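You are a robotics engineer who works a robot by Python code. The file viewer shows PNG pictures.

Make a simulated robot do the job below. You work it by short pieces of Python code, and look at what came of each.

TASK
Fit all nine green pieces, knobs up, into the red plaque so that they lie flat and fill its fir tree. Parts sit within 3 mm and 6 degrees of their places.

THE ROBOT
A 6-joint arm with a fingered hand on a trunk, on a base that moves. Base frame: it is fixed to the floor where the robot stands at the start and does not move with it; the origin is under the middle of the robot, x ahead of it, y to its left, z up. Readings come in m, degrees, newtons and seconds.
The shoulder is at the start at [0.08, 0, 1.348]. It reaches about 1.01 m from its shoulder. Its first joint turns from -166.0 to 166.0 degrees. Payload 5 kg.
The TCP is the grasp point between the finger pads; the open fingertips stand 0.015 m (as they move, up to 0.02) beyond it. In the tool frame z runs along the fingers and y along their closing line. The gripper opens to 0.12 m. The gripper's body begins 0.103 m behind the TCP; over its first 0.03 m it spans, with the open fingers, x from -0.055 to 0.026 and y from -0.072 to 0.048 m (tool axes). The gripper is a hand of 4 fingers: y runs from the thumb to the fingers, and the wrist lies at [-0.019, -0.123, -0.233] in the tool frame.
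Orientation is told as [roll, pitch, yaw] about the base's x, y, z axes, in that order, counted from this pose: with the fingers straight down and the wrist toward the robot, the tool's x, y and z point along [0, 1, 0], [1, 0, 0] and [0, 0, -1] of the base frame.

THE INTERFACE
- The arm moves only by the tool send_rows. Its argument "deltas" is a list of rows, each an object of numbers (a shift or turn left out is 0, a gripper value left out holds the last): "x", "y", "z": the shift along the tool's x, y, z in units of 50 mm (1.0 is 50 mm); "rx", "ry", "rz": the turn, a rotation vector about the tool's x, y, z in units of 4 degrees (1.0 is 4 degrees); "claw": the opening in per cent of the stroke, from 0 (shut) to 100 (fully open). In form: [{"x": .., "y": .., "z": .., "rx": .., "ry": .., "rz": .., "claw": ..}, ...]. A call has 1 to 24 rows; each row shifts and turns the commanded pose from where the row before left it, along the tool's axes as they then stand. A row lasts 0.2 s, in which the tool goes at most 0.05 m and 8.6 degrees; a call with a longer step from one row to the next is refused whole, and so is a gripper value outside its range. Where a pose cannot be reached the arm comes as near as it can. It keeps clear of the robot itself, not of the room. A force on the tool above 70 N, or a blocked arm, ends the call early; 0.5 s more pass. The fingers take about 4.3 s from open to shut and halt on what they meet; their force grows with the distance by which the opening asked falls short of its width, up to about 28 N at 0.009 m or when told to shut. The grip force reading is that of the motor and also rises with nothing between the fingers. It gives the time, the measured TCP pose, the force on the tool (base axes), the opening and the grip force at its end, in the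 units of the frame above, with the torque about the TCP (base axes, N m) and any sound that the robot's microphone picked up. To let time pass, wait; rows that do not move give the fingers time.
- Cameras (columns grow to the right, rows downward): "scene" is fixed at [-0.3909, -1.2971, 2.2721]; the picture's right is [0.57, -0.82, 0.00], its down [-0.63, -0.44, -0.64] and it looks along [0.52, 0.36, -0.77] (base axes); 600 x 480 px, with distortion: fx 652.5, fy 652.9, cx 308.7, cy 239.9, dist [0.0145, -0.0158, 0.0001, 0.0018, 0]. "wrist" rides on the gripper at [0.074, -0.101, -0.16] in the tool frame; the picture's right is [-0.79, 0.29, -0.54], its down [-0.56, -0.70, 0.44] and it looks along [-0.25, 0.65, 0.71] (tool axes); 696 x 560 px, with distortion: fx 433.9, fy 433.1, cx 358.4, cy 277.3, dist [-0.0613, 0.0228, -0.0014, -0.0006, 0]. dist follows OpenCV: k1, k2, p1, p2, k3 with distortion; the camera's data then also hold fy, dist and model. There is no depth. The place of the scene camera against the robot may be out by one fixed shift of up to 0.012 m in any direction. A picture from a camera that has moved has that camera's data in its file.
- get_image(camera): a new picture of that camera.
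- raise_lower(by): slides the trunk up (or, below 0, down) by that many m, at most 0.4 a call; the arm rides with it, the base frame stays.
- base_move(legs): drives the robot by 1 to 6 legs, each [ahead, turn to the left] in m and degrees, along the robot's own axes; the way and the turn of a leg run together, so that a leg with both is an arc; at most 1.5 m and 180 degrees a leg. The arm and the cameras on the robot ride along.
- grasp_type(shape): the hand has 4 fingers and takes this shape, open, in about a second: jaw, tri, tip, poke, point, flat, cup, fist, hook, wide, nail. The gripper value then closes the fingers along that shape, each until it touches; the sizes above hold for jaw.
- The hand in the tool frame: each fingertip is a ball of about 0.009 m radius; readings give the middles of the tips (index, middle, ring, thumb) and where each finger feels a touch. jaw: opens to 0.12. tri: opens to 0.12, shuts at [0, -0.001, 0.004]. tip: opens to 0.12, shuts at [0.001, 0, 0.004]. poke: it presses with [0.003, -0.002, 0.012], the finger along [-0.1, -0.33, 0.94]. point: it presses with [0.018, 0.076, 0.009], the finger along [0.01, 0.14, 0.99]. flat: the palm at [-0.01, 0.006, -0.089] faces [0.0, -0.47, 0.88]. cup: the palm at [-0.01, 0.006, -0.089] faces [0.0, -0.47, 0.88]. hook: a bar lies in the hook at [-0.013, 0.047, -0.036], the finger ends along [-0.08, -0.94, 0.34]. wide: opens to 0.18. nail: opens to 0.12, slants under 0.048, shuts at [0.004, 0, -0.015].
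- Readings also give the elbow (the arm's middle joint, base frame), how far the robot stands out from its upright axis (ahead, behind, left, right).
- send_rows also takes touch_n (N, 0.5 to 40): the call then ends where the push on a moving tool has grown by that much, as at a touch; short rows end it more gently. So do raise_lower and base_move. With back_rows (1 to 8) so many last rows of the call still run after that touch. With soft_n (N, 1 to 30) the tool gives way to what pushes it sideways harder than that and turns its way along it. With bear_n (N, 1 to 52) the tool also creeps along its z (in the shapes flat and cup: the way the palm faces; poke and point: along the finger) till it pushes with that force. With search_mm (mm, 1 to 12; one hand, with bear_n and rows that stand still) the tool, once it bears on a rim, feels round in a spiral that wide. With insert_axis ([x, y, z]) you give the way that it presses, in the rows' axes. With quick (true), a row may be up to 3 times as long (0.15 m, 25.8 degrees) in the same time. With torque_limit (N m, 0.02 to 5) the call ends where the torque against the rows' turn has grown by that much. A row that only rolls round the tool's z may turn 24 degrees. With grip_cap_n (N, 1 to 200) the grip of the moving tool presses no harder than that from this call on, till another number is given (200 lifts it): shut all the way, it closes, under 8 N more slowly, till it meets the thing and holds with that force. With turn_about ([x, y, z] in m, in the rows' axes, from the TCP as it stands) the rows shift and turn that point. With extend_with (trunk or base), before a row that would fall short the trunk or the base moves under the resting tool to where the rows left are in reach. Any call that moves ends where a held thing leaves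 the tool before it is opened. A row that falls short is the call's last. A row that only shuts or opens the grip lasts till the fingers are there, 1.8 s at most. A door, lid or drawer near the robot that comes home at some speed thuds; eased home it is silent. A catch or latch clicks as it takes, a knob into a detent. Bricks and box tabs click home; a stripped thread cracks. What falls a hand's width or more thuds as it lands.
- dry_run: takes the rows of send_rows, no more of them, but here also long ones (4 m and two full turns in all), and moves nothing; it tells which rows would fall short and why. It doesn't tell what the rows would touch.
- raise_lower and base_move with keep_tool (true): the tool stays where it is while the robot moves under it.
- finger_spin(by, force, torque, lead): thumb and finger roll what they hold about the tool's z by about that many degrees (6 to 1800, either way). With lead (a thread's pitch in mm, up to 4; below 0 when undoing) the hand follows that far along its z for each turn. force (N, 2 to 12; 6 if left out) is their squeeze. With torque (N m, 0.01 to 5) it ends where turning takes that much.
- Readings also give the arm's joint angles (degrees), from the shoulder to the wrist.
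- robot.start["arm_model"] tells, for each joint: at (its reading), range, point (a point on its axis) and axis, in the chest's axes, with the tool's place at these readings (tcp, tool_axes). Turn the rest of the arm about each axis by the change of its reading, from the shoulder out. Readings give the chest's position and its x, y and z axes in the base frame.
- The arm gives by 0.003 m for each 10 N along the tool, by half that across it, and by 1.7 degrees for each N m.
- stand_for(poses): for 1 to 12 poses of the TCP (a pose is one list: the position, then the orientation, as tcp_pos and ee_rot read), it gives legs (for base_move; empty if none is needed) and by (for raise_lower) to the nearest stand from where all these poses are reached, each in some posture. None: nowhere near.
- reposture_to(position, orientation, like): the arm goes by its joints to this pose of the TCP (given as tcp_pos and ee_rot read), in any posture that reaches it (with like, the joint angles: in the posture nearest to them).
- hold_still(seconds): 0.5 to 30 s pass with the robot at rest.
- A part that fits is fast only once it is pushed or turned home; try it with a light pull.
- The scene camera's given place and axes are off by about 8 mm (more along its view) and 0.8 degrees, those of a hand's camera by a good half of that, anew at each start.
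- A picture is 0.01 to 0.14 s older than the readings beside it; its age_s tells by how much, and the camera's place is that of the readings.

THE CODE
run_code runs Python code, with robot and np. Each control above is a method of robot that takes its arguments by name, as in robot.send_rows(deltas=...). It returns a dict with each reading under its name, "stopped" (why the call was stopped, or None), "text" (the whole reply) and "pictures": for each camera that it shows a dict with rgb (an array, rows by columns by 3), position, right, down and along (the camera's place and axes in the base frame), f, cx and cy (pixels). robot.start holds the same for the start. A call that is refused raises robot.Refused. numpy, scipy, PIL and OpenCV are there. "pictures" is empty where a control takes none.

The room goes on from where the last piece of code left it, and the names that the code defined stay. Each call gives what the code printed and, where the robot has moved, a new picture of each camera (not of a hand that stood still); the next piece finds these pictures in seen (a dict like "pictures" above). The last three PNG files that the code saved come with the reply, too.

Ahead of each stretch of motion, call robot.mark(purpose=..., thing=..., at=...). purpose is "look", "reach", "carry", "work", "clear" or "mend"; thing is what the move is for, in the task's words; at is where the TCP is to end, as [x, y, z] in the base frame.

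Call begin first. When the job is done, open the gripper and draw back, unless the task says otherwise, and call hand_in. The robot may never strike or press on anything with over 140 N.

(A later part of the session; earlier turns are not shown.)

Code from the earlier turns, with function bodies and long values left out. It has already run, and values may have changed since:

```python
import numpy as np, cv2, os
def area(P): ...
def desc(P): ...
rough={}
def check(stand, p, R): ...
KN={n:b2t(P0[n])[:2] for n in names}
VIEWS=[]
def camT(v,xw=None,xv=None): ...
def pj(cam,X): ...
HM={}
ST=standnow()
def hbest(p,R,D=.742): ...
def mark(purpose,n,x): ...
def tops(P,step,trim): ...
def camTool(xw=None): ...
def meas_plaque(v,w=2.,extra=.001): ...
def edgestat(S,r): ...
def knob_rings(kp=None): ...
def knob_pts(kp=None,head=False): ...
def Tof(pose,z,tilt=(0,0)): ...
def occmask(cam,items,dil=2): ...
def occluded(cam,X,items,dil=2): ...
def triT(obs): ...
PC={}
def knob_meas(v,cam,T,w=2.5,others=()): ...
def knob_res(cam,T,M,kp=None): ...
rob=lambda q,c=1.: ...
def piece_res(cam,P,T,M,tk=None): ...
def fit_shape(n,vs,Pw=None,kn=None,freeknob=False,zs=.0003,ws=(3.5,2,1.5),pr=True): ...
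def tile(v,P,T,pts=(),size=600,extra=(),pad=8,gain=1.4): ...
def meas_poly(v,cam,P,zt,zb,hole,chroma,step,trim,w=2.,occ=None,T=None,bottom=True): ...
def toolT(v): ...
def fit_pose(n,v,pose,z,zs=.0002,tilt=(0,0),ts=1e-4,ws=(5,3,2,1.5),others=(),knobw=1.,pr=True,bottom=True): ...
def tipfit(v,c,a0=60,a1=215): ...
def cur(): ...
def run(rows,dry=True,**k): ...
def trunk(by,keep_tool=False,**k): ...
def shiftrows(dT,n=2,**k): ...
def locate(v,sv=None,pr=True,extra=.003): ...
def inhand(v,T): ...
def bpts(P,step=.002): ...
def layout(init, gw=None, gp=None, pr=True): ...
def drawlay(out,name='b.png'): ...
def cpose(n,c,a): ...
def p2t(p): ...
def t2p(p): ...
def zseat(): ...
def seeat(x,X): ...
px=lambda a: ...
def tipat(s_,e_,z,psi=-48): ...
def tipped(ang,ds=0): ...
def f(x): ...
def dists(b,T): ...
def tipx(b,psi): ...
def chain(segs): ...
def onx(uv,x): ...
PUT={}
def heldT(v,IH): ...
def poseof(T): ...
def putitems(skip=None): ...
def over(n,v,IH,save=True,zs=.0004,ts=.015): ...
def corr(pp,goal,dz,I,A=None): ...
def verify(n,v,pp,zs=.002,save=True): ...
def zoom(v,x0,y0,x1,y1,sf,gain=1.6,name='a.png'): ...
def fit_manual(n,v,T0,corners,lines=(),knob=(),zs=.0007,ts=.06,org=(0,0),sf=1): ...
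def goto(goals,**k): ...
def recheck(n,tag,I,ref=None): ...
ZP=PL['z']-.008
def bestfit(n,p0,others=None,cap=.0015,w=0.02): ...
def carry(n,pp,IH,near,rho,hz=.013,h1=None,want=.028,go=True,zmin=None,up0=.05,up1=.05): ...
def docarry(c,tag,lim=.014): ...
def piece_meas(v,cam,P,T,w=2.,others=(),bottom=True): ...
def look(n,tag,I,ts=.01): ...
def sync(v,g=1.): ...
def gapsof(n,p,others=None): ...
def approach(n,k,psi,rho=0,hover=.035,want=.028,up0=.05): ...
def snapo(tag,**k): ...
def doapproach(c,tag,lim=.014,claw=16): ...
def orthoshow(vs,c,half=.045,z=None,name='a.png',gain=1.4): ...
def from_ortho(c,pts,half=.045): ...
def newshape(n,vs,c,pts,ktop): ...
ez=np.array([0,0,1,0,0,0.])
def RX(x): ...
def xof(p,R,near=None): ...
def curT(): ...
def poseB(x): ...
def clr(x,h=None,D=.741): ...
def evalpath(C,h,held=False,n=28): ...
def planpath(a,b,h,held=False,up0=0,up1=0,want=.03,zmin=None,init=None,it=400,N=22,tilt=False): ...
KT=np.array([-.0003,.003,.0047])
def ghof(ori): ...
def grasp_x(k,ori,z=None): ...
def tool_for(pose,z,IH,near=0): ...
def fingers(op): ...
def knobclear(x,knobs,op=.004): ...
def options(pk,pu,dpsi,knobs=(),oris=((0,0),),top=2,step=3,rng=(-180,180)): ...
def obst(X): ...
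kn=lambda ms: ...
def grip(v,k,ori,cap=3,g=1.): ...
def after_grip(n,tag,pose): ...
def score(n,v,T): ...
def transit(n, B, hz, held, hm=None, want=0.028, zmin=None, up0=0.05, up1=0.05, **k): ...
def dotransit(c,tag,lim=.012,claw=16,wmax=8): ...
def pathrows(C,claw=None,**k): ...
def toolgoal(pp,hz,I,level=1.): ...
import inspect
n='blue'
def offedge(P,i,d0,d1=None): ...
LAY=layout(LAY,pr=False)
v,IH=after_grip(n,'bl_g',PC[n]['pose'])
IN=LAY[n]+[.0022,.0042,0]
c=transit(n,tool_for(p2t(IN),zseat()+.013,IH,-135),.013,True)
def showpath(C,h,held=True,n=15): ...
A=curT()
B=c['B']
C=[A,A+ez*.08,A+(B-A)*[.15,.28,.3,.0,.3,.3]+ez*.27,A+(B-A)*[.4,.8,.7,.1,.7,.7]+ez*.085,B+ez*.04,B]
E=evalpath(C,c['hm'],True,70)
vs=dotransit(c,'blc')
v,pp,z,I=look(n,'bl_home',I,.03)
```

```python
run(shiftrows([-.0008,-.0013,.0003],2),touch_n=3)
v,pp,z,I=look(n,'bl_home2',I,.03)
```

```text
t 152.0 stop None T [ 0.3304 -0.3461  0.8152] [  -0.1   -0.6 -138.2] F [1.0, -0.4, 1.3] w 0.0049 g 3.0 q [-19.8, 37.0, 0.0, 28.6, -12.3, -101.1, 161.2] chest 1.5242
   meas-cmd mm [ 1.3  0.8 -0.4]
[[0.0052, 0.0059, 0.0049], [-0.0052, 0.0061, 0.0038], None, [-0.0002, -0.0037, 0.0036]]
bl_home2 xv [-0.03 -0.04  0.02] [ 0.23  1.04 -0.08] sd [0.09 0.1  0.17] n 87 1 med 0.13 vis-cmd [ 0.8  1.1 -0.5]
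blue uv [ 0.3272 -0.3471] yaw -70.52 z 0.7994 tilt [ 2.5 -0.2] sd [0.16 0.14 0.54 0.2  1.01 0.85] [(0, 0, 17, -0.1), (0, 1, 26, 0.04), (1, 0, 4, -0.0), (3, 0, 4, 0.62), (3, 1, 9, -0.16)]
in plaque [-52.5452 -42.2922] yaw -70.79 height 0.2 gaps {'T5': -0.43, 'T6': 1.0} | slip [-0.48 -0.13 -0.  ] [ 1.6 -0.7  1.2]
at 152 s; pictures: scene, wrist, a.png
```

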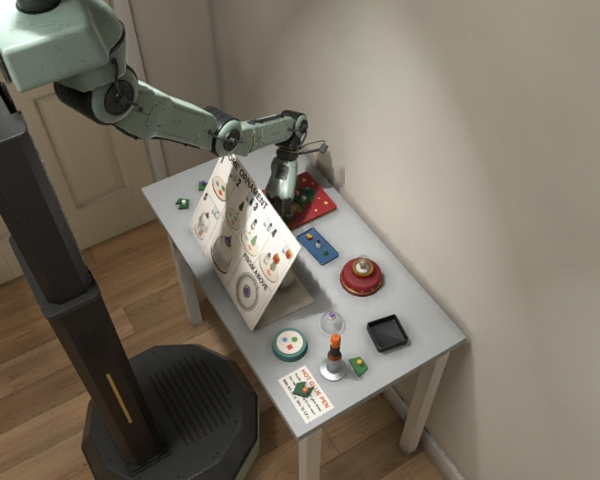

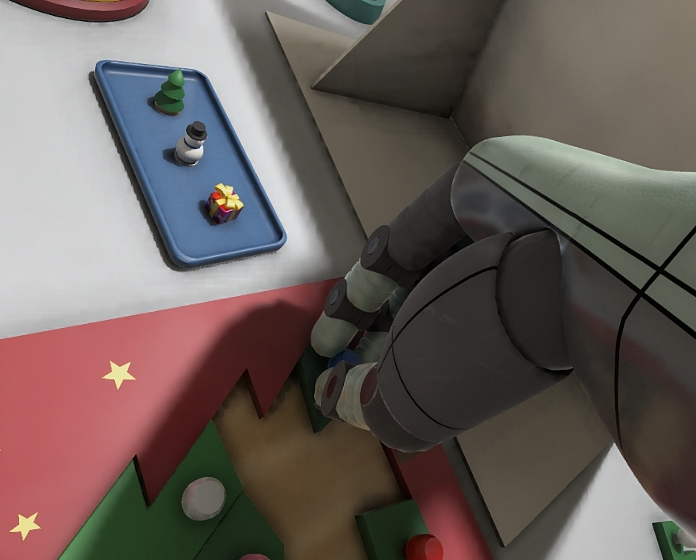

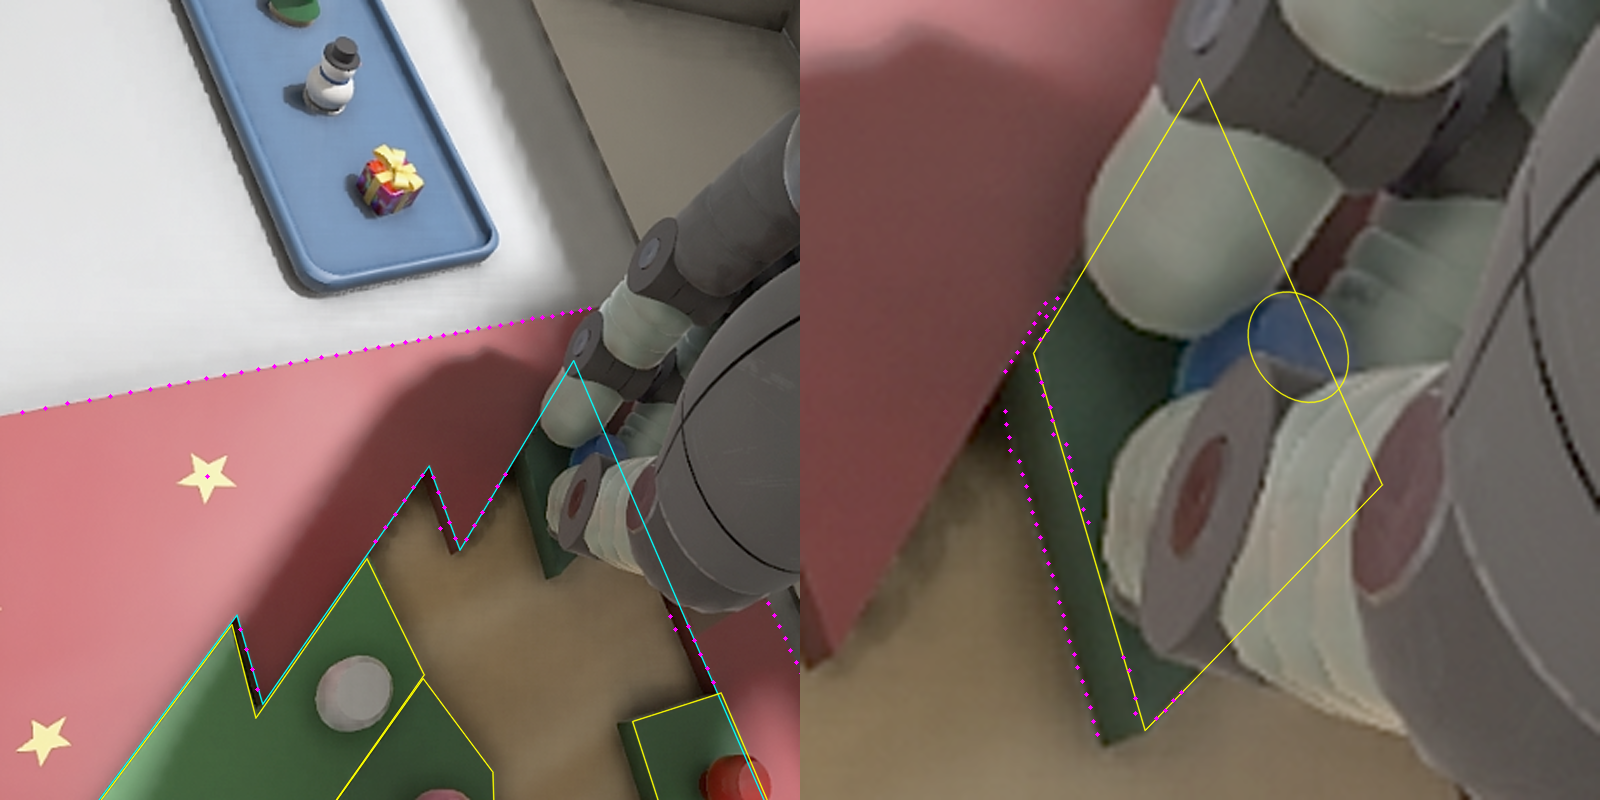

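```python
mark('clear',n,curT()+ez*.03);run([dict(claw=13)],dry=False);PUT[n]=pp
for m in('cream','orange','yellow','purple'):
    if m not in PC or 'P' not in PC[m]:
        Pw=np.array(rough[m],float);Pw=Pw if area(Pw)>0 else Pw[::-1];PC[m]=dict(P=Pw-KN[m],pose=np.r_[KN[m],0],sd=.001,rough=True)
    print(m,desc(PC[m]['P']),area(PC[m]['P'])*1e6)
LR=dict(LAY,orange=cpose('orange',(-.016,-.027),-121),cream=cpose('cream',(-.018,.028),-70),yellow=cpose('yellow',(-.052,0),5),purple=cpose('purple',(-.018,0),130))
drawlay(LR)
```

```text
t 153.4 stop None T [ 0.3301 -0.3464  0.8149] [  -0.1   -0.6 -138.2] F [-1.1, 0.0, 0.4] w 0.0167 g 0.1 q [-19.8, 37.0, 0.0, 28.5, -12.3, -101.0, 161.2] chest 1.5242
   meas-cmd mm [ 1.   0.5 -0.7]
cream <107> 29.2 <95> 23.2 <70> 14.2 <284> 24.9 <77> 28.8 <88> 38.5 1217.2187499999998
orange <73> 21.8 <117> 29.4 <86> 37.4 <104> 29.4 <46> 23.4 <294> 20.9 1121.093750000001
yellow <106> 29.6 <78> 53.5 <71> 33.0 <105> 36.7 1357.124999999997
purple <74> 39.9 <92> 15.7 <106> 34.8 <87> 27.9 797.9999999999987
at 153 s; pictures: scene, wrist, b.png
```

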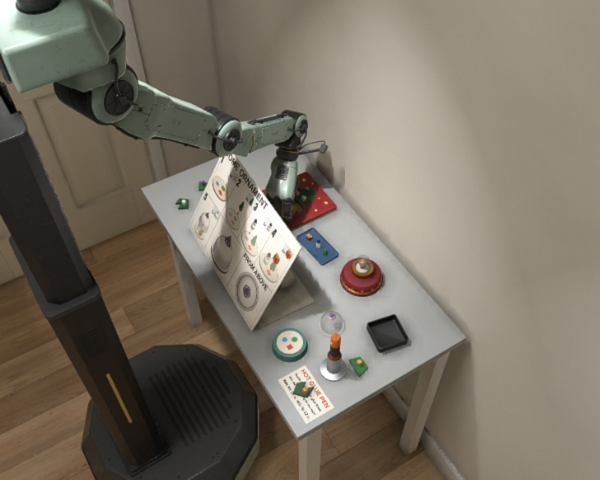

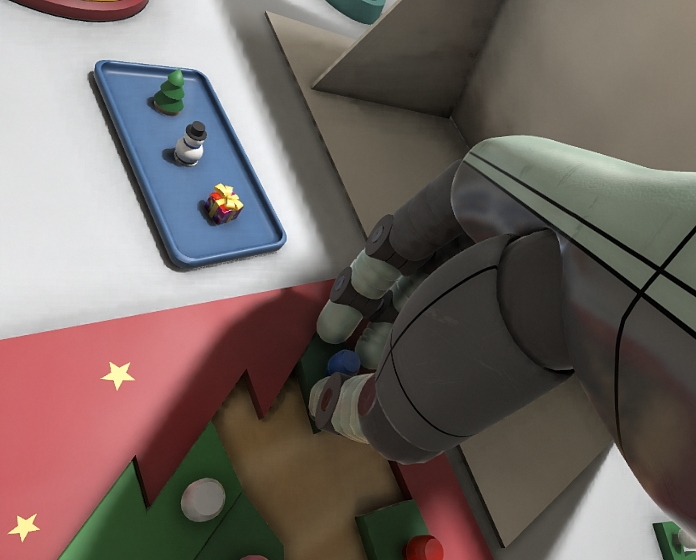

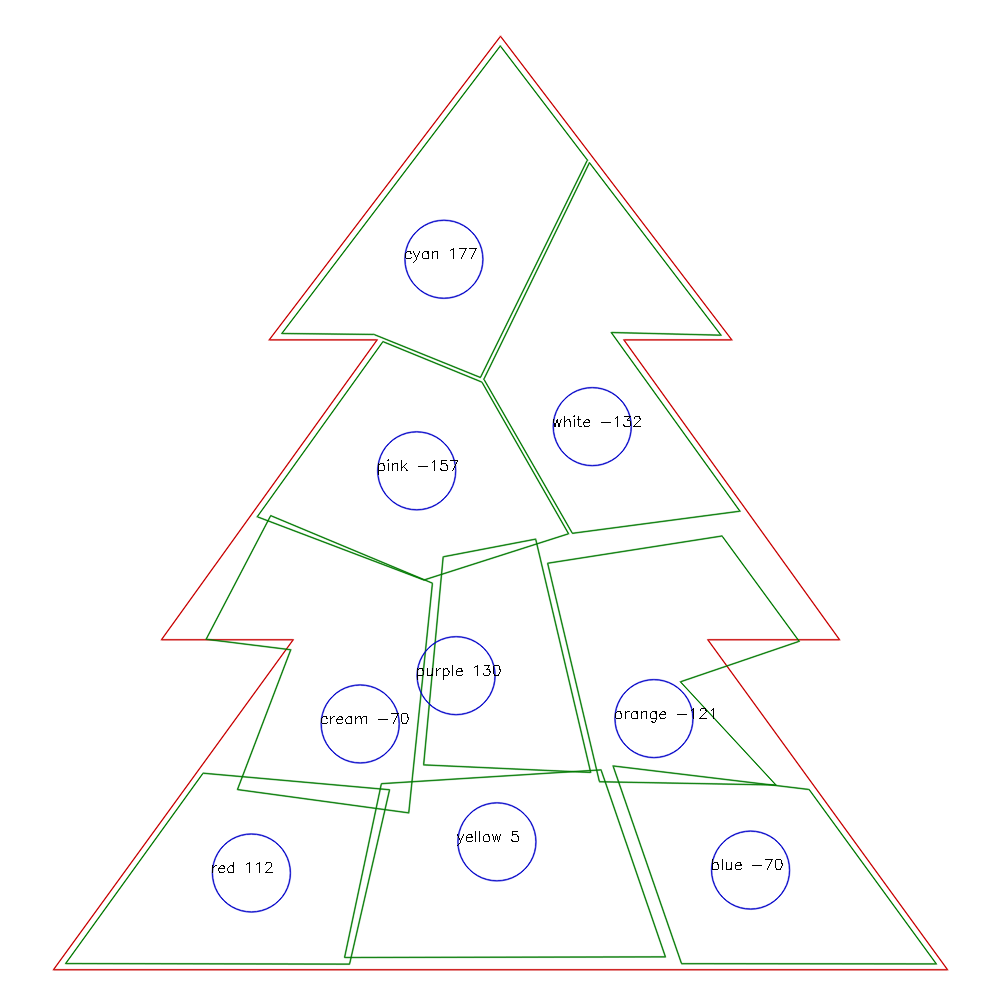

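```python
VL=list(VIEWS.values()) if isinstance(VIEWS,dict) else VIEWS
def seenin(k):
    out=[]
    for v in VL:
        try: cam=camT(v)
        except Exception as e: continue
        X=np.r_[k,ZP];d=(X-cam[1]);al=(cam[0].T@d if True else 0)
        q=pj(cam,X)[0]
        if 15<q[0]<680 and 15<q[1]<545 and abs(q[0]-358)<400:
            m=HM['t18'][int(q[1]),int(q[0])];out.append((v['tag'],q.round(0).tolist(),round(np.linalg.norm(d),2),int(m)))
    return out
for m in('cream','purple','orange','yellow'): print(m,seenin(KN[m]))
```

```text
cream [('pre', [457.0, 458.0], np.float64(0.69), 1), ('red_e', [423.0, 213.0], np.float64(0.47), 1), ('red_f', [462.0, 179.0], np.float64(0.44), 1), ('red_g', [472.0, 173.0], np.float64(0.43), 1), ('red_h', [471.0, 172.0], np.float64(0.43), 1), ('red_i', [443.0, 197.0], np.float64(0.45), 1), ('pk_d_1', [389.0, 83.0], np.float64(0.5), 0), ('pk_d_2', [426.0, 45.0], np.float64(0.47), 0), ('pk_e', [431.0, 34.0], np.float64(0.47), 0), ('pk_f', [432.0, 33.0], np.float64(0.47), 0), ('pk_done', [394.0, 78.0], np.float64(0.5), 0), ('bl_home', [674.0, 534.0], np.float64(0.45), 0), ('bl_home2', [675.0, 537.0], np.float64(0.45), 0)]
purple [('pre', [440.0, 392.0], np.float64(0.7), 1), ('red_e', [458.0, 297.0], np.float64(0.43), 1), ('red_f', [505.0, 268.0], np.float64(0.4), 1), ('red_g', [516.0, 264.0], np.float64(0.39), 1), ('red_h', [515.0, 263.0], np.float64(0.39), 1), ('red_i', [481.0, 284.0], np.float64(0.41), 1), ('pk_d_1', [435.0, 162.0], np.float64(0.47), 0), ('pk_d_2', [477.0, 131.0], np.float64(0.44), 0), ('pk_e', [484.0, 122.0], np.float64(0.44), 0), ('pk_f', [484.0, 120.0], np.float64(0.44), 0), ('pk_done', [441.0, 157.0], np.float64(0.47), 0)]
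orange [('cy_a', [560.0, 229.0], np.float64(0.96), 1), ('cy_b', [605.0, 201.0], np.float64(0.93), 1), ('cy_c', [640.0, 181.0], np.float64(0.91), 1), ('cy_d', [643.0, 178.0], np.float64(0.91), 1), ('wh_c', [640.0, 303.0], np.float64(0.78), 1), ('wh_d', [642.0, 294.0], np.float64(0.78), 1), ('wh_e', [642.0, 290.0], np.float64(0.78), 1), ('wh_f', [646.0, 292.0], np.float64(0.78), 1), ('wh_g', [652.0, 290.0], np.float64(0.78), 1), ('wh_h', [653.0, 290.0], np.float64(0.78), 1)]
yellow [('stand', [548.0, 503.0], np.float64(0.83), 0), ('cy_a', [508.0, 173.0], np.float64(0.92), 1), ('cy_b', [550.0, 139.0], np.float64(0.89), 1), ('cy_c', [583.0, 115.0], np.float64(0.87), 0), ('cy_d', [586.0, 112.0], np.float64(0.87), 0), ('wh_c', [585.0, 221.0], np.float64(0.73), 1), ('wh_d', [582.0, 214.0], np.float64(0.73), 1), ('wh_e', [583.0, 211.0], np.float64(0.73), 1), ('wh_f', [585.0, 212.0], np.float64(0.73), 1), ('wh_g', [593.0, 209.0], np.float64(0.73), 1), ('wh_h', [593.0, 209.0], np.float64(0.73), 1)]
at 153 s; pictures: none, as the robot has not moved
```

```python
VD={v['tag']:v for v in VL}
orthoshow([VD['pk_d_1'],VD['pk_e']],KN['cream'],name='a.png');orthoshow([VD['pk_d_1'],VD['pk_f']],KN['purple'],name='b.png')
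```

```text
at 153 s; pictures: a.png, b.png
```

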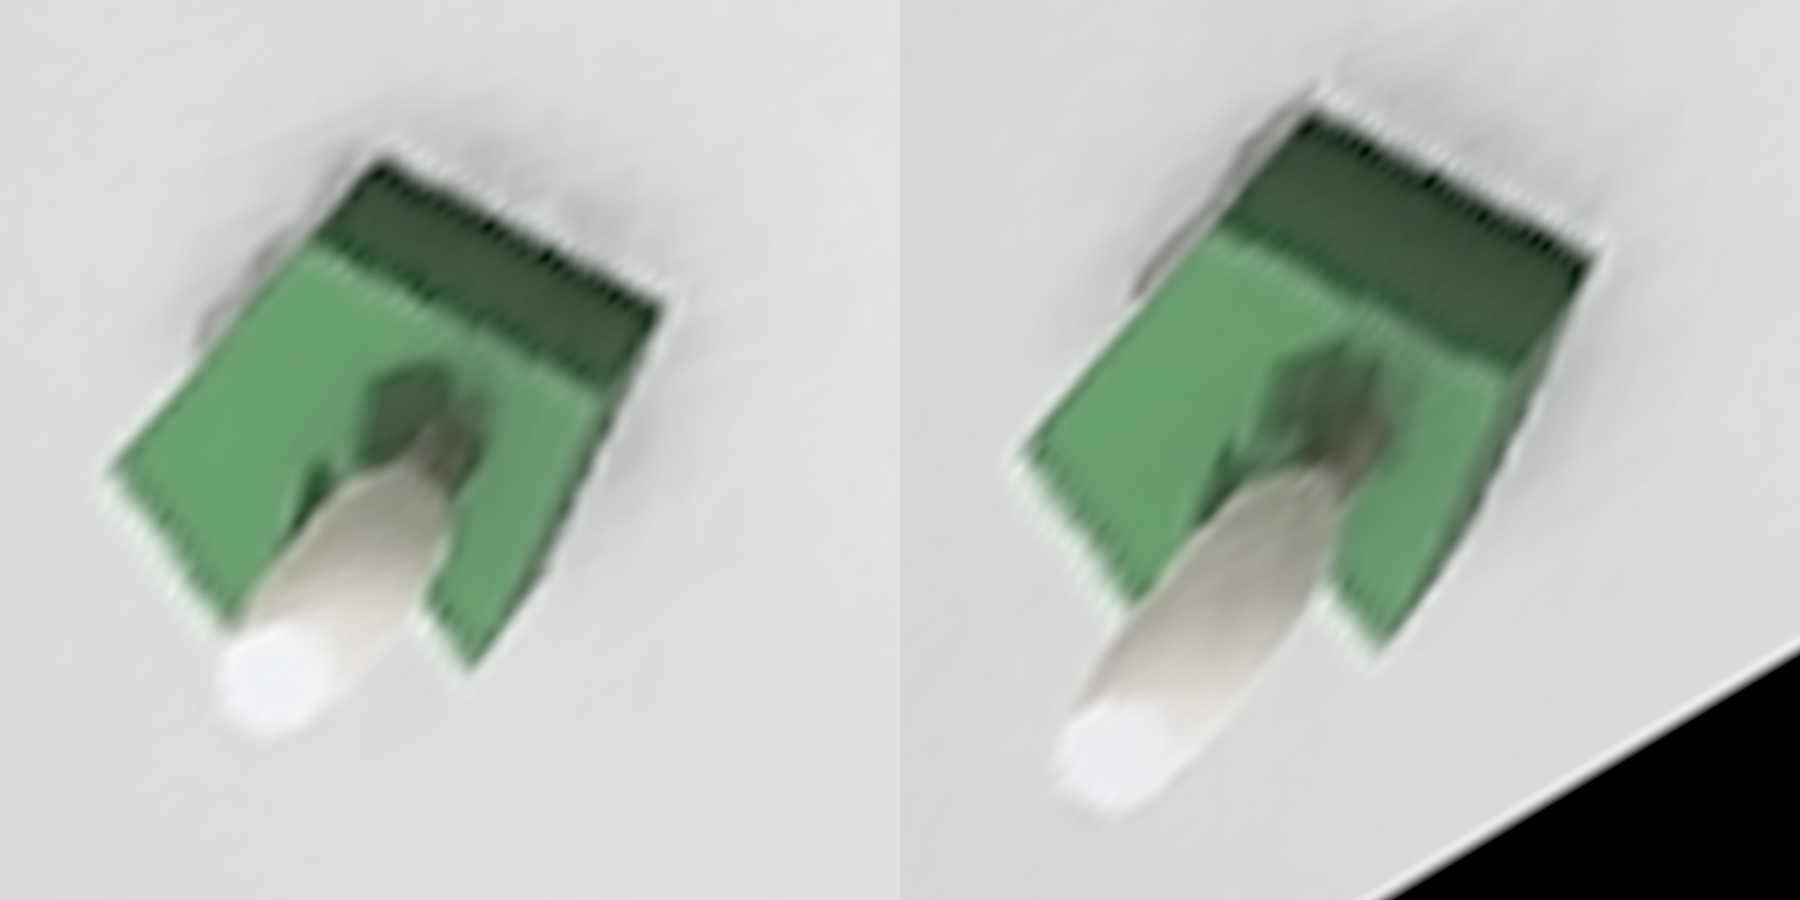

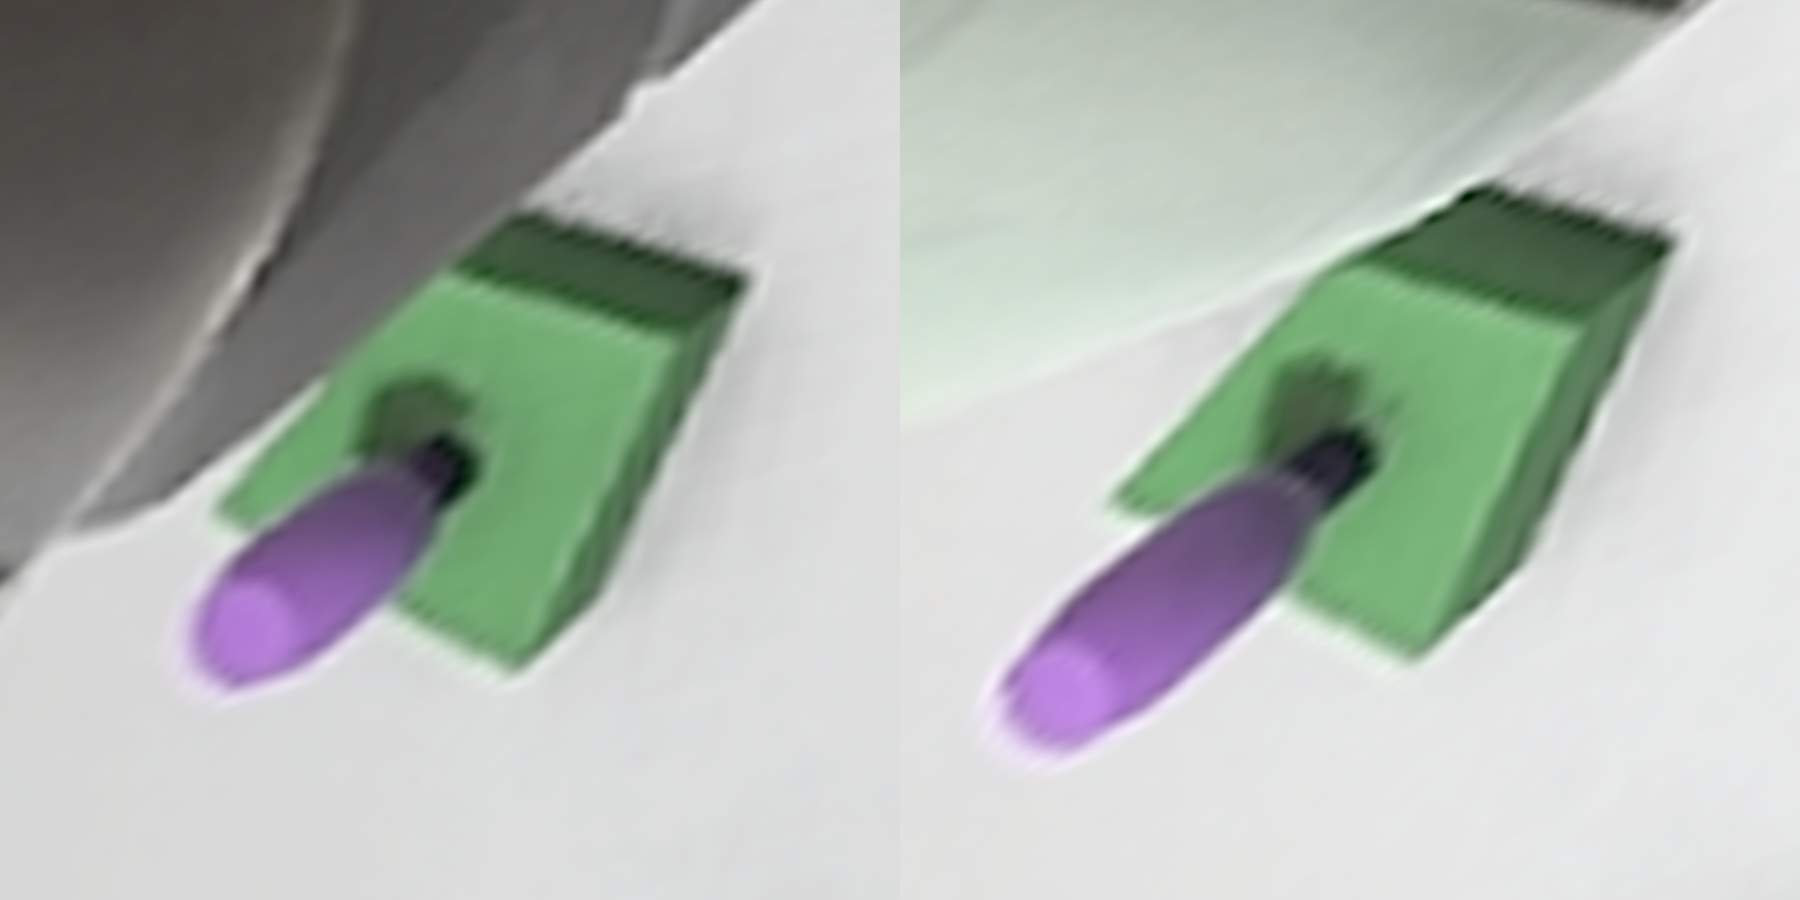

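```python
def setrough(m,c,pts,kpx):
    Pw=from_ortho(c,pts);Pw=Pw if area(Pw)>0 else Pw[::-1];k=from_ortho(c,kpx)[0];PC[m]=dict(P=Pw-k,pose=np.r_[k,0],sd=.001,rough=True)
setrough('cream',KN['cream'],[(312,240),(606,392),(472,678),(285,445),(228,645),(100,468)],(447,452))
setrough('purple',KN['purple'],[(442,268),(680,336),(520,680),(205,517)],(447,470))
LR=dict(LAY,cream=np.array([-.0225,.028,np.radians(-73)]),purple=np.array([-.020,.0005,np.radians(35)]))
LR=layout(LR);print(LR)
LR['orange']=np.array([-.022,-.028,np.radians(-121)]);LR['yellow']=np.array([-.050,0,np.radians(5)])
knr=lambda ms:[p2t(PUT.get(m,LR[m]))[:2] for m in ms]
base=['red','cyan','white','pink','blue']
for m,oth in(('cream',[]),('orange',['cream']),('purple',['cream','orange']),('yellow',['cream','orange','purple'])):
    print(m);options(KN[m],p2t(LR[m])[:2],np.degrees(LR[m][2]),knr(base+oth),oris=((0,0),),top=8,step=4)
```

```text
gap wall 0.98 piece 0.64
cyan2-white3 0.7 0.6; cyan1-pink1 0.6 0.7; cyan0-T8 1.0 0.9; cyan3-T10 1.0 1.0; cyan4-T9 1.0 1.0; white4-pink0 0.6 0.7; white0-T1 1.0 1.0; white1-T0 1.1 0.8; white2-T10 1.0 1.0; red2-cream3 0.4 0.2; red0-T4 1.0 0.9; red3-T5 0.9 1.0; pink3-cream5 0.8 1.4; pink4-purple2 0.9 0.4; pink2-T7 1.0 1.0; blue2-T4 1.0 1.0; blue3-T3 1.0 1.0; cream4-purple3 0.3 1.0; cream0-T7 0.9 1.4; cream1-T6 2.0 3.0; cream2-T5 0.3 2.0
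{'cyan': array([0.0502, 0.0094, 3.097 ]), 'white': array([ 0.0223, -0.0153, -2.2985]), 'red': array([-0.0521,  0.0415,  1.9616]), 'pink': array([ 0.0149,  0.014 , -2.7347]), 'blue': array([-0.0516, -0.0417, -1.2212]), 'cream': array([-0.0252,  0.0276, -1.2122]), 'purple': array([-0.02  , -0.0009,  0.6145])}
cream
(35, (0, 0), -152, 139, (0.0363, 'card', 1.555, 12), (0.0353, 'wall', 1.496, 21), np.float64(4.7))
(30, (0, 0), -148, 143, (0.044, 'card', 1.555, 11), (0.0302, 'wall', 1.488, 19), np.float64(5.7))
(27, (0, 0), -156, 135, (0.0267, 'card', 1.555, 12), (0.0398, 'wall', 1.504, 23), np.float64(3.6))
(26, (0, 0), -144, 147, (0.0419, 'card', 1.555, 9), (0.0256, 'wall', 1.48, 17), np.float64(6.9))
(21, (0, 0), -140, 151, (0.0399, 'card', 1.555, 6), (0.0214, 'wall', 1.473, 15), np.float64(6.6))
(19, (0, 0), -72, -141, (0.0193, 'card', 1.555, 11), (0.019, 'card', 1.45, 5), np.float64(2.3))
(18, (0, 0), -68, -137, (0.0184, 'card', 1.555, 12), (0.0205, 'card', 1.455, 6), np.float64(3.2))
(18, (0, 0), -64, -133, (0.018, 'card', 1.555, 13), (0.0225, 'card', 1.461, 7), np.float64(4.2))
orange
(34, (0, 0), -104, 135, (0.0348, 'pen', 1.555, 57), (0.0342, 'wall', 1.508, 21), np.float64(4.2))
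(30, (0, 0), -100, 139, (0.0411, 'pen', 1.555, 60), (0.0297, 'wall', 1.501, 19), np.float64(3.4))
(29, (0, 0), -108, 131, (0.0289, 'pen', 1.555, 54), (0.0391, 'wall', 1.515, 23), np.float64(5.1))
(26, (0, 0), -96, 143, (0.0475, 'pen', 1.555, 62), (0.0258, 'wall', 1.494, 17), np.float64(2.7))
(24, (0, 0), -12, -133, (0.0243, 'pen', 1.555, 48), (0.0237, 'wall', 1.491, 11), np.float64(2.7))
(24, (0, 0), 12, -109, (0.0235, 'pen', 1.555, 36), (0.0333, 'card', 1.536, 21), np.float64(1.0))
(23, (0, 0), -112, 127, (0.0233, 'pen', 1.555, 52), (0.0445, 'wall', 1.523, 25), np.float64(6.0))
(23, (0, 0), -8, -129, (0.0232, 'pen', 1.555, 46), (0.0261, 'wall', 1.497, 12), np.float64(2.1))
purple
(31, (0, 0), -148, -113, (0.0328, 'toad', 1.487, 8), (0.0314, 'card', 1.511, 17), np.float64(-0.9))
(30, (0, 0), -144, -109, (0.0341, 'toad', 1.485, 5), (0.03, 'card', 1.519, 19), np.float64(0.1))
(-29, (0, 0), -4, 31, (0.0244, 'toad', 1.555, 48), (-0.029, 'card', 1.555, 69), np.float64(-0.4))
(-32, (0, 0), -8, 27, (0.0245, 'toad', 1.555, 45), (-0.032, 'card', 1.555, 69), np.float64(0.5))
(-33, (0, 0), -32, 3, (0.0254, 'toad', 1.555, 32), (-0.0326, 'card', 1.555, 67), np.float64(6.4))
(-34, (0, 0), -36, -1, (0.0252, 'toad', 1.555, 30), (-0.0338, 'card', 1.555, 68), np.float64(5.2))
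(-34, (0, 0), -28, 7, (0.0257, 'toad', 1.555, 34), (-0.0337, 'card', 1.555, 67), np.float64(6.1))
(-34, (0, 0), -24, 11, (0.0261, 'toad', 1.555, 36), (-0.0345, 'card', 1.555, 67), np.float64(4.9))
yellow
(2, (0, 0), 92, 97, (0.0171, 'pen', 1.39, 6), (0.0025, 'card', 1.555, 36), np.float64(4.5))
(-2, (0, 0), 88, 93, (0.0184, 'pen', 1.397, 7), (-0.0023, 'card', 1.555, 38), np.float64(4.2))
(-5, (0, 0), 84, 89, (0.0198, 'pen', 1.405, 9), (-0.0051, 'card', 1.555, 39), np.float64(4.1))
(-10, (0, 0), 80, 85, (0.0212, 'pen', 1.413, 11), (-0.0095, 'card', 1.555, 41), np.float64(4.2))
(-14, (0, 0), 76, 81, (0.0226, 'tray', 1.422, 13), (-0.0138, 'card', 1.555, 43), np.float64(4.4))
(-16, (0, 0), 72, 77, (0.0209, 'tray', 1.431, 16), (-0.0155, 'card', 1.555, 45), np.float64(3.4))
(-18, (0, 0), 68, 73, (0.0194, 'tray', 1.441, 18), (-0.0185, 'card', 1.555, 47), np.float64(2.3))
(-22, (0, 0), 64, 69, (0.0181, 'tray', 1.451, 20), (-0.0224, 'card', 1.555, 49), np.float64(1.4))
at 153 s; pictures: b.png
```

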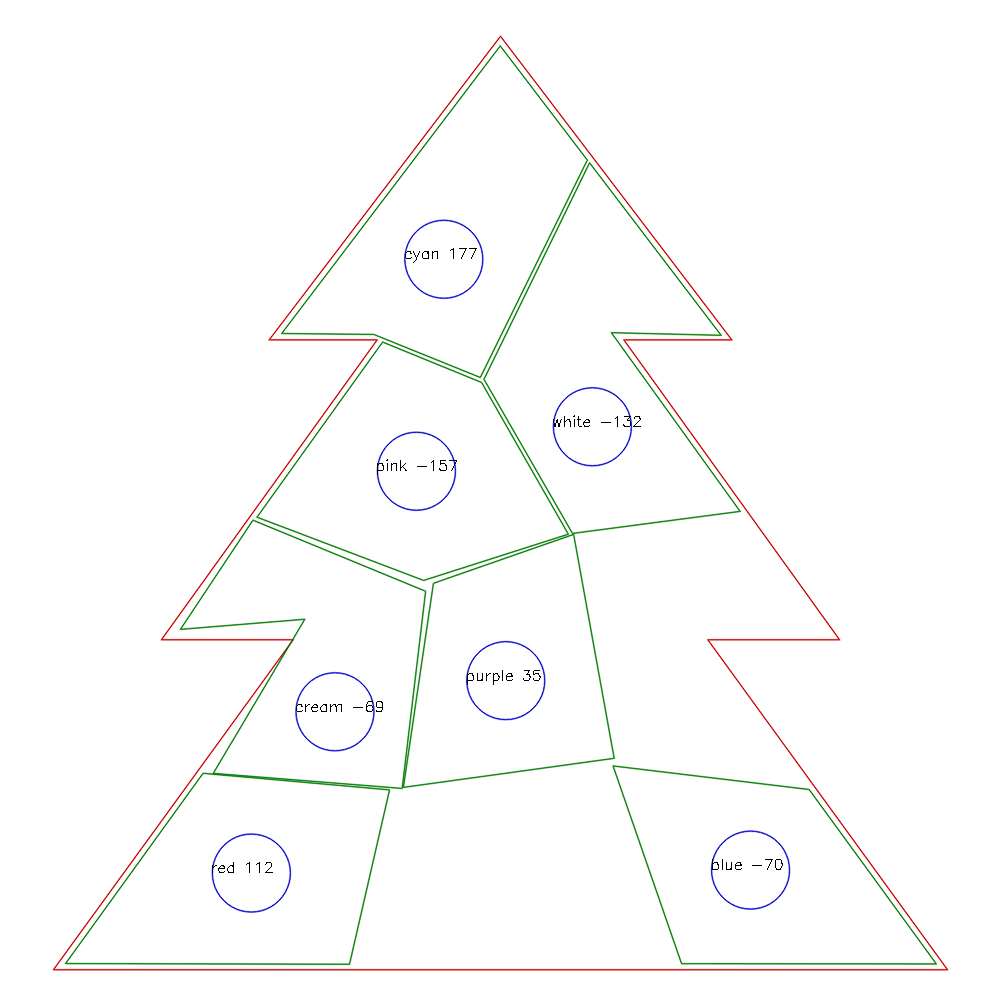

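```python
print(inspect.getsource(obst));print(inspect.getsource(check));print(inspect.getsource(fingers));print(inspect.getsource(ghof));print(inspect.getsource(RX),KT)
import time;t0=time.time()
m='yellow';options(KN[m],p2t(LR[m])[:2],5,knr(base+['cream','orange','purple']),oris=[(r,p) for r in(-12,0,12) for p in(-12,0,12)],top=2,step=6);print(time.time()-t0)
```

```text
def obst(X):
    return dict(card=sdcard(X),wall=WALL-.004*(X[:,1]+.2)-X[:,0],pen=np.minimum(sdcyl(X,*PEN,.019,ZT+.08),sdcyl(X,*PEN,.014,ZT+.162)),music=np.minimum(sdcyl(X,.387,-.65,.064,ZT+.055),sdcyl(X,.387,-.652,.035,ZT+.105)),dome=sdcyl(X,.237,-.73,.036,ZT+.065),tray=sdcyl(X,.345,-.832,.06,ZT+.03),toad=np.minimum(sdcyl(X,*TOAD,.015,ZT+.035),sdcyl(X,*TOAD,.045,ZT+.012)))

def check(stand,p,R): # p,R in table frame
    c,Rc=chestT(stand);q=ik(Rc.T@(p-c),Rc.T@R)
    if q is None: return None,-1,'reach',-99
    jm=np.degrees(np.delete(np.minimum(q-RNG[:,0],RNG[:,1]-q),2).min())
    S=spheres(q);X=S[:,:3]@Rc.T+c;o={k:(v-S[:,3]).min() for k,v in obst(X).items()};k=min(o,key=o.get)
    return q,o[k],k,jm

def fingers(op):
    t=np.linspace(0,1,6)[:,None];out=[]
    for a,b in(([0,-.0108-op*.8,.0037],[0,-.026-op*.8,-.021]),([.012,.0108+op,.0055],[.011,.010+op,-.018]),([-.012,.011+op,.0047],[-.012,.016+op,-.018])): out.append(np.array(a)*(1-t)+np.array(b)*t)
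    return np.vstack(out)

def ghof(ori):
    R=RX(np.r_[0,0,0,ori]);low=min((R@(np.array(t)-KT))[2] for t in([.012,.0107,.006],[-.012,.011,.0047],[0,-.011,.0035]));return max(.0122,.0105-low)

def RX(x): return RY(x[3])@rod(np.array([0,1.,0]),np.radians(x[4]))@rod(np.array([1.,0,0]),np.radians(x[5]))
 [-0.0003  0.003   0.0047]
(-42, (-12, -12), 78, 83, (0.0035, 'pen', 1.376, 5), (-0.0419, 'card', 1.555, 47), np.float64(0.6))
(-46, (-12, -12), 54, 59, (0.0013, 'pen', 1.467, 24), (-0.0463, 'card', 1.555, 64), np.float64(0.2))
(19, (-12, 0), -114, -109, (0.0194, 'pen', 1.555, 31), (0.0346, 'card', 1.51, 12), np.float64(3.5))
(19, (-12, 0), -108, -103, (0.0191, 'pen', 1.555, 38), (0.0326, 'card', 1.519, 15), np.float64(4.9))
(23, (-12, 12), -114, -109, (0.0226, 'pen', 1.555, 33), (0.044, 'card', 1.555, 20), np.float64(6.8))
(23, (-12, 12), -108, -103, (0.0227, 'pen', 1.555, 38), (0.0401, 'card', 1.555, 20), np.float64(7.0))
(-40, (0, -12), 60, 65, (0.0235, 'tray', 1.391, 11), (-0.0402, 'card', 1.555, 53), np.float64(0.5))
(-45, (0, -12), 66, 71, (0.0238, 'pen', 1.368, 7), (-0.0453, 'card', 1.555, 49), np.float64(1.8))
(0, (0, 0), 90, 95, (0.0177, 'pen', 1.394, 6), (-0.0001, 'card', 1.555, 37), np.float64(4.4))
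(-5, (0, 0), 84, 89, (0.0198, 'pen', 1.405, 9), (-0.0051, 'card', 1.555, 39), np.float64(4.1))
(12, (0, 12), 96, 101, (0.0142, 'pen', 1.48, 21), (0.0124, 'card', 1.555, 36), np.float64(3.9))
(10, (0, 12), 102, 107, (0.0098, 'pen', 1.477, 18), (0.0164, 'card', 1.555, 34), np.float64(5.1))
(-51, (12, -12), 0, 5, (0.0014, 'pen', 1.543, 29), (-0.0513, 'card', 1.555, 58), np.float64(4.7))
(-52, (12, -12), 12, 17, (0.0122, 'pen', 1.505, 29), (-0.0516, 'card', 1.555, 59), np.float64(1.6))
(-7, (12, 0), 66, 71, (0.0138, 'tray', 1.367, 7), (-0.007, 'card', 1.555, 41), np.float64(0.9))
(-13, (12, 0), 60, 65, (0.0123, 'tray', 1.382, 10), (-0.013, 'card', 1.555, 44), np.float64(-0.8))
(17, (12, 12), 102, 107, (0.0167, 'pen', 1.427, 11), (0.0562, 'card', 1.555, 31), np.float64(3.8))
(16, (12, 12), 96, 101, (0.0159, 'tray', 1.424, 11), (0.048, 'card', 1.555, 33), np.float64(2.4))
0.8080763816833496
at 153 s; pictures: none, as the robot has not moved
```

```python
m='purple'
for oth in(['cream','orange'],['cream'],['orange']):
    print(oth);options(KN[m],p2t(LR[m])[:2],35,knr(base+oth),oris=[(r,p) for r in(-10,0,10) for p in(0,10)] if len(oth)>1 else [(0,0)],top=3,step=3)
for m,oth in(('cream',['purple','orange']),('orange',['purple','cream'])):
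    print(m,oth);options(KN[m],p2t(LR[m])[:2],np.degrees(LR[m][2]),knr(base+oth),oris=((0,0),(0,8)),top=4,step=4)
```

```text
['cream', 'orange']
(-32, (-10, 0), -57, -22, (0.025, 'toad', 1.551, 24), (-0.0317, 'card', 1.555, 50), np.float64(-0.5))
(-32, (-10, 0), -54, -19, (0.0248, 'toad', 1.555, 25), (-0.0322, 'card', 1.555, 51), np.float64(0.2))
(-32, (-10, 0), -51, -16, (0.0246, 'toad', 1.555, 25), (-0.0324, 'card', 1.555, 53), np.float64(1.0))
(14, (-10, 10), 81, 116, (0.0144, 'card', 1.555, 61), (0.017, 'card', 1.555, 37), np.float64(-0.7))
(-5, (-10, 10), -57, -22, (0.0198, 'toad', 1.555, 22), (-0.0049, 'card', 1.555, 45), np.float64(-0.9))
(-5, (-10, 10), -54, -19, (0.0195, 'toad', 1.555, 23), (-0.0054, 'card', 1.555, 46), np.float64(-0.2))
(31, (0, 0), -147, -112, (0.0331, 'toad', 1.486, 8), (0.031, 'card', 1.512, 18), np.float64(-0.7))
(30, (0, 0), -144, -109, (0.0341, 'toad', 1.485, 5), (0.0301, 'card', 1.519, 19), np.float64(0.1))
(-29, (0, 0), -3, 32, (0.0244, 'toad', 1.555, 48), (-0.0293, 'card', 1.555, 69), np.float64(-0.6))
(34, (0, 10), -144, -109, (0.0356, 'toad', 1.555, 5), (0.0339, 'card', 1.555, 25), np.float64(-0.7))
(-9, (0, 10), -12, 23, (0.0184, 'toad', 1.555, 42), (-0.0092, 'card', 1.555, 60), np.float64(1.5))
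(-9, (0, 10), -9, 26, (0.0183, 'toad', 1.555, 43), (-0.0091, 'card', 1.555, 60), np.float64(0.8))
(18, (10, 0), -147, -112, (0.0336, 'toad', 1.462, 6), (0.0175, 'card', 1.536, 19), np.float64(-0.8))
(16, (10, 0), -144, -109, (0.0347, 'toad', 1.464, 6), (0.0165, 'card', 1.543, 21), np.float64(-0.8))
(-29, (10, 0), -3, 32, (0.0216, 'toad', 1.555, 58), (-0.0287, 'card', 1.555, 64), np.float64(-0.6))
(23, (10, 10), 156, -169, (0.0234, 'card', 1.547, 29), (0.0474, 'card', 1.504, 6), np.float64(-0.9))
(20, (10, 10), 153, -172, (0.0197, 'card', 1.551, 29), (0.0462, 'card', 1.501, 9), np.float64(-0.1))
(16, (10, 10), 150, -175, (0.0164, 'card', 1.554, 29), (0.0452, 'card', 1.499, 11), np.float64(0.7))
['cream']
(32, (0, 0), -150, -115, (0.0322, 'toad', 1.488, 10), (0.0321, 'card', 1.506, 16), np.float64(2.2))
(31, (0, 0), -153, -118, (0.0312, 'toad', 1.489, 11), (0.0319, 'card', 1.5, 15), np.float64(3.2))
(31, (0, 0), -147, -112, (0.0331, 'toad', 1.486, 8), (0.031, 'card', 1.512, 18), np.float64(1.2))
['orange']
(31, (0, 0), -147, -112, (0.0331, 'toad', 1.486, 8), (0.031, 'card', 1.512, 18), np.float64(-0.7))
(30, (0, 0), -144, -109, (0.0341, 'toad', 1.485, 5), (0.0301, 'card', 1.519, 19), np.float64(0.1))
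(-22, (0, 0), 21, 56, (0.0267, 'toad', 1.555, 64), (-0.0215, 'card', 1.555, 58), np.float64(-0.9))
cream ['purple', 'orange']
(35, (0, 0), -152, 139, (0.0363, 'card', 1.555, 12), (0.0353, 'wall', 1.496, 21), np.float64(2.4))
(30, (0, 0), -148, 143, (0.044, 'card', 1.555, 11), (0.0302, 'wall', 1.488, 19), np.float64(3.8))
(27, (0, 0), -156, 135, (0.0267, 'card', 1.555, 12), (0.0398, 'wall', 1.504, 23), np.float64(1.1))
(26, (0, 0), -144, 147, (0.0419, 'card', 1.555, 9), (0.0256, 'wall', 1.48, 17), np.float64(5.2))
(40, (0, 8), -144, 147, (0.0403, 'card', 1.555, 11), (0.0528, 'wall', 1.527, 26), np.float64(5.5))
(38, (0, 8), -140, 151, (0.0381, 'card', 1.555, 8), (0.0501, 'wall', 1.522, 25), np.float64(5.4))
(36, (0, 8), -136, 155, (0.036, 'card', 1.555, 5), (0.0478, 'wall', 1.518, 23), np.float64(4.2))
(32, (0, 8), -148, 143, (0.0321, 'card', 1.555, 12), (0.0559, 'wall', 1.532, 28), np.float64(4.3))
orange ['purple', 'cream']
(24, (0, 0), -12, -133, (0.0243, 'pen', 1.555, 48), (0.0237, 'wall', 1.491, 11), np.float64(2.2))
(23, (0, 0), -8, -129, (0.0232, 'pen', 1.555, 46), (0.0261, 'wall', 1.497, 12), np.float64(0.8))
(22, (0, 0), -16, -137, (0.0256, 'pen', 1.555, 51), (0.022, 'wall', 1.484, 10), np.float64(3.5))
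(22, (0, 0), -4, -125, (0.0225, 'pen', 1.555, 44), (0.0291, 'wall', 1.504, 14), np.float64(-0.6))
(44, (0, 8), -80, 159, (0.0568, 'pen', 1.555, 61), (0.0444, 'wall', 1.526, 21), np.float64(-0.5))
(43, (0, 8), -76, 163, (0.0574, 'pen', 1.555, 62), (0.0431, 'wall', 1.523, 18), np.float64(0.6))
(42, (0, 8), -72, 167, (0.0564, 'pen', 1.555, 63), (0.0421, 'wall', 1.521, 15), np.float64(1.5))
(42, (0, 8), -68, 171, (0.0554, 'pen', 1.555, 63), (0.0417, 'wall', 1.52, 12), np.float64(1.8))
at 153 s; pictures: none, as the robot has not moved
```

```python
m='cream';pk=PC[m]['pose'][:2];pu=p2t(LR[m])
options(pk,pu[:2],np.degrees(pu[2]),knr(base),oris=((0,0),(0,6),(-6,0),(-6,6),(6,6),(6,0)),top=4,step=5,rng=(-100,30))
for o in((-146,0,8),(-60,0,0),(-60,0,6),(-30,0,0)):
    for x in(grasp_x(pk,o),grasp_x(pu,(o[0]-69.5,*o[1:]),zseat())):
        h=hbest(x[:3],RX(x));print(o,h,np.degrees(check((*ST[:3],h),x[:3],RX(x))[0]).round(0))
```

```text
(19, (0, 0), -70, -139, (0.0191, 'card', 1.555, 11), (0.0198, 'card', 1.453, 5), np.float64(2.8))
(18, (0, 0), -65, -134, (0.0184, 'card', 1.555, 13), (0.0221, 'card', 1.46, 7), np.float64(4.0))
(16, (0, 0), -60, -129, (0.0161, 'card', 1.555, 14), (0.0252, 'card', 1.468, 8), np.float64(5.3))
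(14, (0, 0), -20, -89, (0.0137, 'card', 1.555, 30), (0.0171, 'card', 1.55, 28), np.float64(12.6))
(14, (0, 6), -70, -139, (0.0135, 'card', 1.555, 13), (0.039, 'wall', 1.5, 6), np.float64(2.8))
(13, (0, 6), -65, -134, (0.0131, 'card', 1.555, 15), (0.0397, 'wall', 1.506, 10), np.float64(4.0))
(12, (0, 6), -20, -89, (0.012, 'card', 1.555, 32), (0.0162, 'card', 1.555, 28), np.float64(12.6))
(10, (0, 6), -60, -129, (0.0099, 'card', 1.555, 16), (0.0413, 'wall', 1.512, 14), np.float64(5.2))
(22, (-6, 0), -15, -84, (0.0215, 'card', 1.555, 29), (0.0228, 'card', 1.538, 26), np.float64(11.2))
(19, (-6, 0), -20, -89, (0.0188, 'card', 1.555, 26), (0.0243, 'card', 1.527, 23), np.float64(12.7))
(19, (-6, 0), -10, -79, (0.0246, 'card', 1.555, 31), (0.0193, 'card', 1.549, 29), np.float64(9.7))
(16, (-6, 0), -25, -94, (0.0163, 'card', 1.555, 24), (0.0269, 'card', 1.517, 20), np.float64(14.2))
(23, (-6, 6), -10, -79, (0.0233, 'card', 1.555, 32), (0.0235, 'card', 1.555, 29), np.float64(9.9))
(20, (-6, 6), -15, -84, (0.0198, 'card', 1.555, 29), (0.0316, 'card', 1.555, 28), np.float64(11.4))
(17, (-6, 6), -20, -89, (0.0166, 'card', 1.555, 27), (0.0389, 'card', 1.554, 28), np.float64(12.9))
(16, (-6, 6), -5, -74, (0.0271, 'card', 1.555, 34), (0.0165, 'card', 1.555, 29), np.float64(8.5))
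(12, (6, 6), -65, -134, (0.0118, 'card', 1.555, 17), (0.0382, 'card', 1.513, 5), np.float64(4.1))
(10, (6, 6), -60, -129, (0.0096, 'card', 1.555, 18), (0.0369, 'card', 1.522, 9), np.float64(5.4))
(6, (6, 6), -55, -124, (0.0055, 'card', 1.555, 20), (0.0361, 'card', 1.53, 13), np.float64(6.8))
(4, (6, 6), -25, -94, (0.004, 'card', 1.555, 34), (0.0056, 'card', 1.555, 28), np.float64(13.8))
(17, (6, 0), -65, -134, (0.0173, 'card', 1.555, 14), (0.0231, 'card', 1.467, 6), np.float64(3.8))
(16, (6, 0), -60, -129, (0.0158, 'card', 1.555, 16), (0.0232, 'card', 1.477, 10), np.float64(5.2))
(12, (6, 0), -55, -124, (0.0118, 'card', 1.555, 17), (0.0234, 'card', 1.488, 13), np.float64(6.7))
(8, (6, 0), -50, -119, (0.0082, 'card', 1.555, 19), (0.0218, 'card', 1.499, 15), np.float64(8.1))
(-146, 0, 8) 1.555 [ -53.   16.    0.   60.   10. -103. -159.]
(-146, 0, 8) 1.5311049888158466 [ -13.   38.    0.   30.   22.  -87. -135.]
(-60, 0, 0) 1.555 [ -72.   11.    0.   64.  -27. -101.  134.]
(-60, 0, 0) 1.4689461951820233 [ -26.   42.    0.   30.  -14. -106.  158.]
(-60, 0, 6) 1.555 [-69.   8.   0.  71. -23. -99. 131.]
(-60, 0, 6) 1.513597532806111 [-26.  39.   0.  30. -12. -97. 158.]
(-30, 0, 0) 1.555 [-75.   2.   0.  76. -35. -90. 111.]
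(-30, 0, 0) 1.5285554161327801 [-31.  36.   0.  30. -26. -93. 138.]
at 153 s; pictures: none, as the robot has not moved
```

```python
n='cream';k=PC[n]['pose'][:2];ori=(-13,-6,3);G=grasp_x(k,ori);print(G,clr(G),clr(grasp_x(pu,(-82.5,-6,3),zseat())))
c=transit(n,G+ez*.05,.05,False,hm=1.555);showpath(c['C'],1.555)
```

```text
[  0.0829  -0.1365   0.8079 -13.      -6.       3.    ] (0.0219, 'card', 1.555, 30) (0.0289, 'card', 1.554, 29)
[  0.0829  -0.1365   0.8579 -13.      -6.       3.    ] h 1.5242 -> 1.555 -> 1.555 (0.0219, 'card', 1.555, 30) (0.0225, 'card', 1.555, 23)
path: clear 22 mm (at 1.00), joint margin 6, Dmax 0.7438, zmax 0.896, q7 jump 3
[[   0.329   -0.347    0.846 -138.446   -0.387   -0.834]
 [   0.327   -0.269    0.887 -108.223   -1.322   -0.195]
 [   0.306   -0.198    0.896  -84.564   -2.251    0.439]
 [   0.271   -0.144    0.891  -65.345   -3.156    1.058]
 [   0.227   -0.112    0.883  -49.177   -4.012    1.642]
 [   0.178   -0.103    0.878  -35.407   -4.779    2.166]
 [   0.132   -0.111    0.876  -24.118   -5.408    2.596]
 [   0.097   -0.127    0.873  -16.131   -5.839    2.89 ]
 [   0.083   -0.137    0.858  -13.      -6.       3.   ]] 19
[   0.329   -0.347    0.846 -138.446   -0.387   -0.834] [ -20.   37.    0.   28.  -12. -101.  161.] 43 card 11 91 card
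[   0.33    -0.302    0.874 -120.222   -0.921   -0.469] [ -27.   32.    0.   43.  -19. -108.  148.] 50 card 7 100 card
[   0.325   -0.258    0.89  -104.499   -1.455   -0.104] [ -33.   30.    0.   50.  -24. -109.  137.] 49 card 6 99 card
[  0.314  -0.217   0.896 -90.792  -1.987   0.259] [ -39.   28.    0.   54.  -27. -108.  128.] 43 card 7 90 card
[  0.298  -0.18    0.896 -78.695  -2.513   0.618] [ -44.   27.    0.   57.  -29. -106.  121.] 32 card 9 80 toad
[  0.277  -0.15    0.892 -67.88   -3.029   0.971] [ -48.   25.    0.   59.  -31. -103.  115.] 27 card 12 65 toad
[  0.253  -0.128   0.888 -58.097  -3.531   1.314] [ -53.   22.    0.   63.  -32. -101.  109.] 30 card 14 60 toad
[  0.227  -0.112   0.883 -49.177  -4.012   1.642] [ -56.   19.    0.   66.  -33. -100.  104.] 33 card 15 62 toad
[  0.199  -0.104   0.879 -41.026  -4.464   1.951] [-60.  16.   0.  71. -34. -98. 100.] 40 card 17 76 toad
[  0.171  -0.103   0.877 -33.631  -4.879   2.234] [-63.  12.   0.  76. -34. -97.  95.] 43 card 18 89 toad
[  0.144  -0.107   0.876 -27.056  -5.246   2.485] [-66.   8.   0.  81. -34. -97.  91.] 42 card 18 105 toad
[  0.12   -0.115   0.875 -21.445  -5.554   2.696] [-69.   4.   0.  86. -34. -96.  88.] 37 card 19 99 card
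[  0.101  -0.125   0.873 -17.019  -5.792   2.858] [-71.   1.   0.  89. -34. -95.  86.] 31 card 20 89 card
[  0.088  -0.133   0.868 -14.078  -5.945   2.963] [-72.  -1.   0.  91. -34. -94.  85.] 25 card 21 83 card
[  0.083  -0.137   0.858 -13.     -6.      3.   ] [-73.  -2.   0.  90. -34. -92.  86.] 22 card 23 79 card
at 153 s; pictures: none, as the robot has not moved
```

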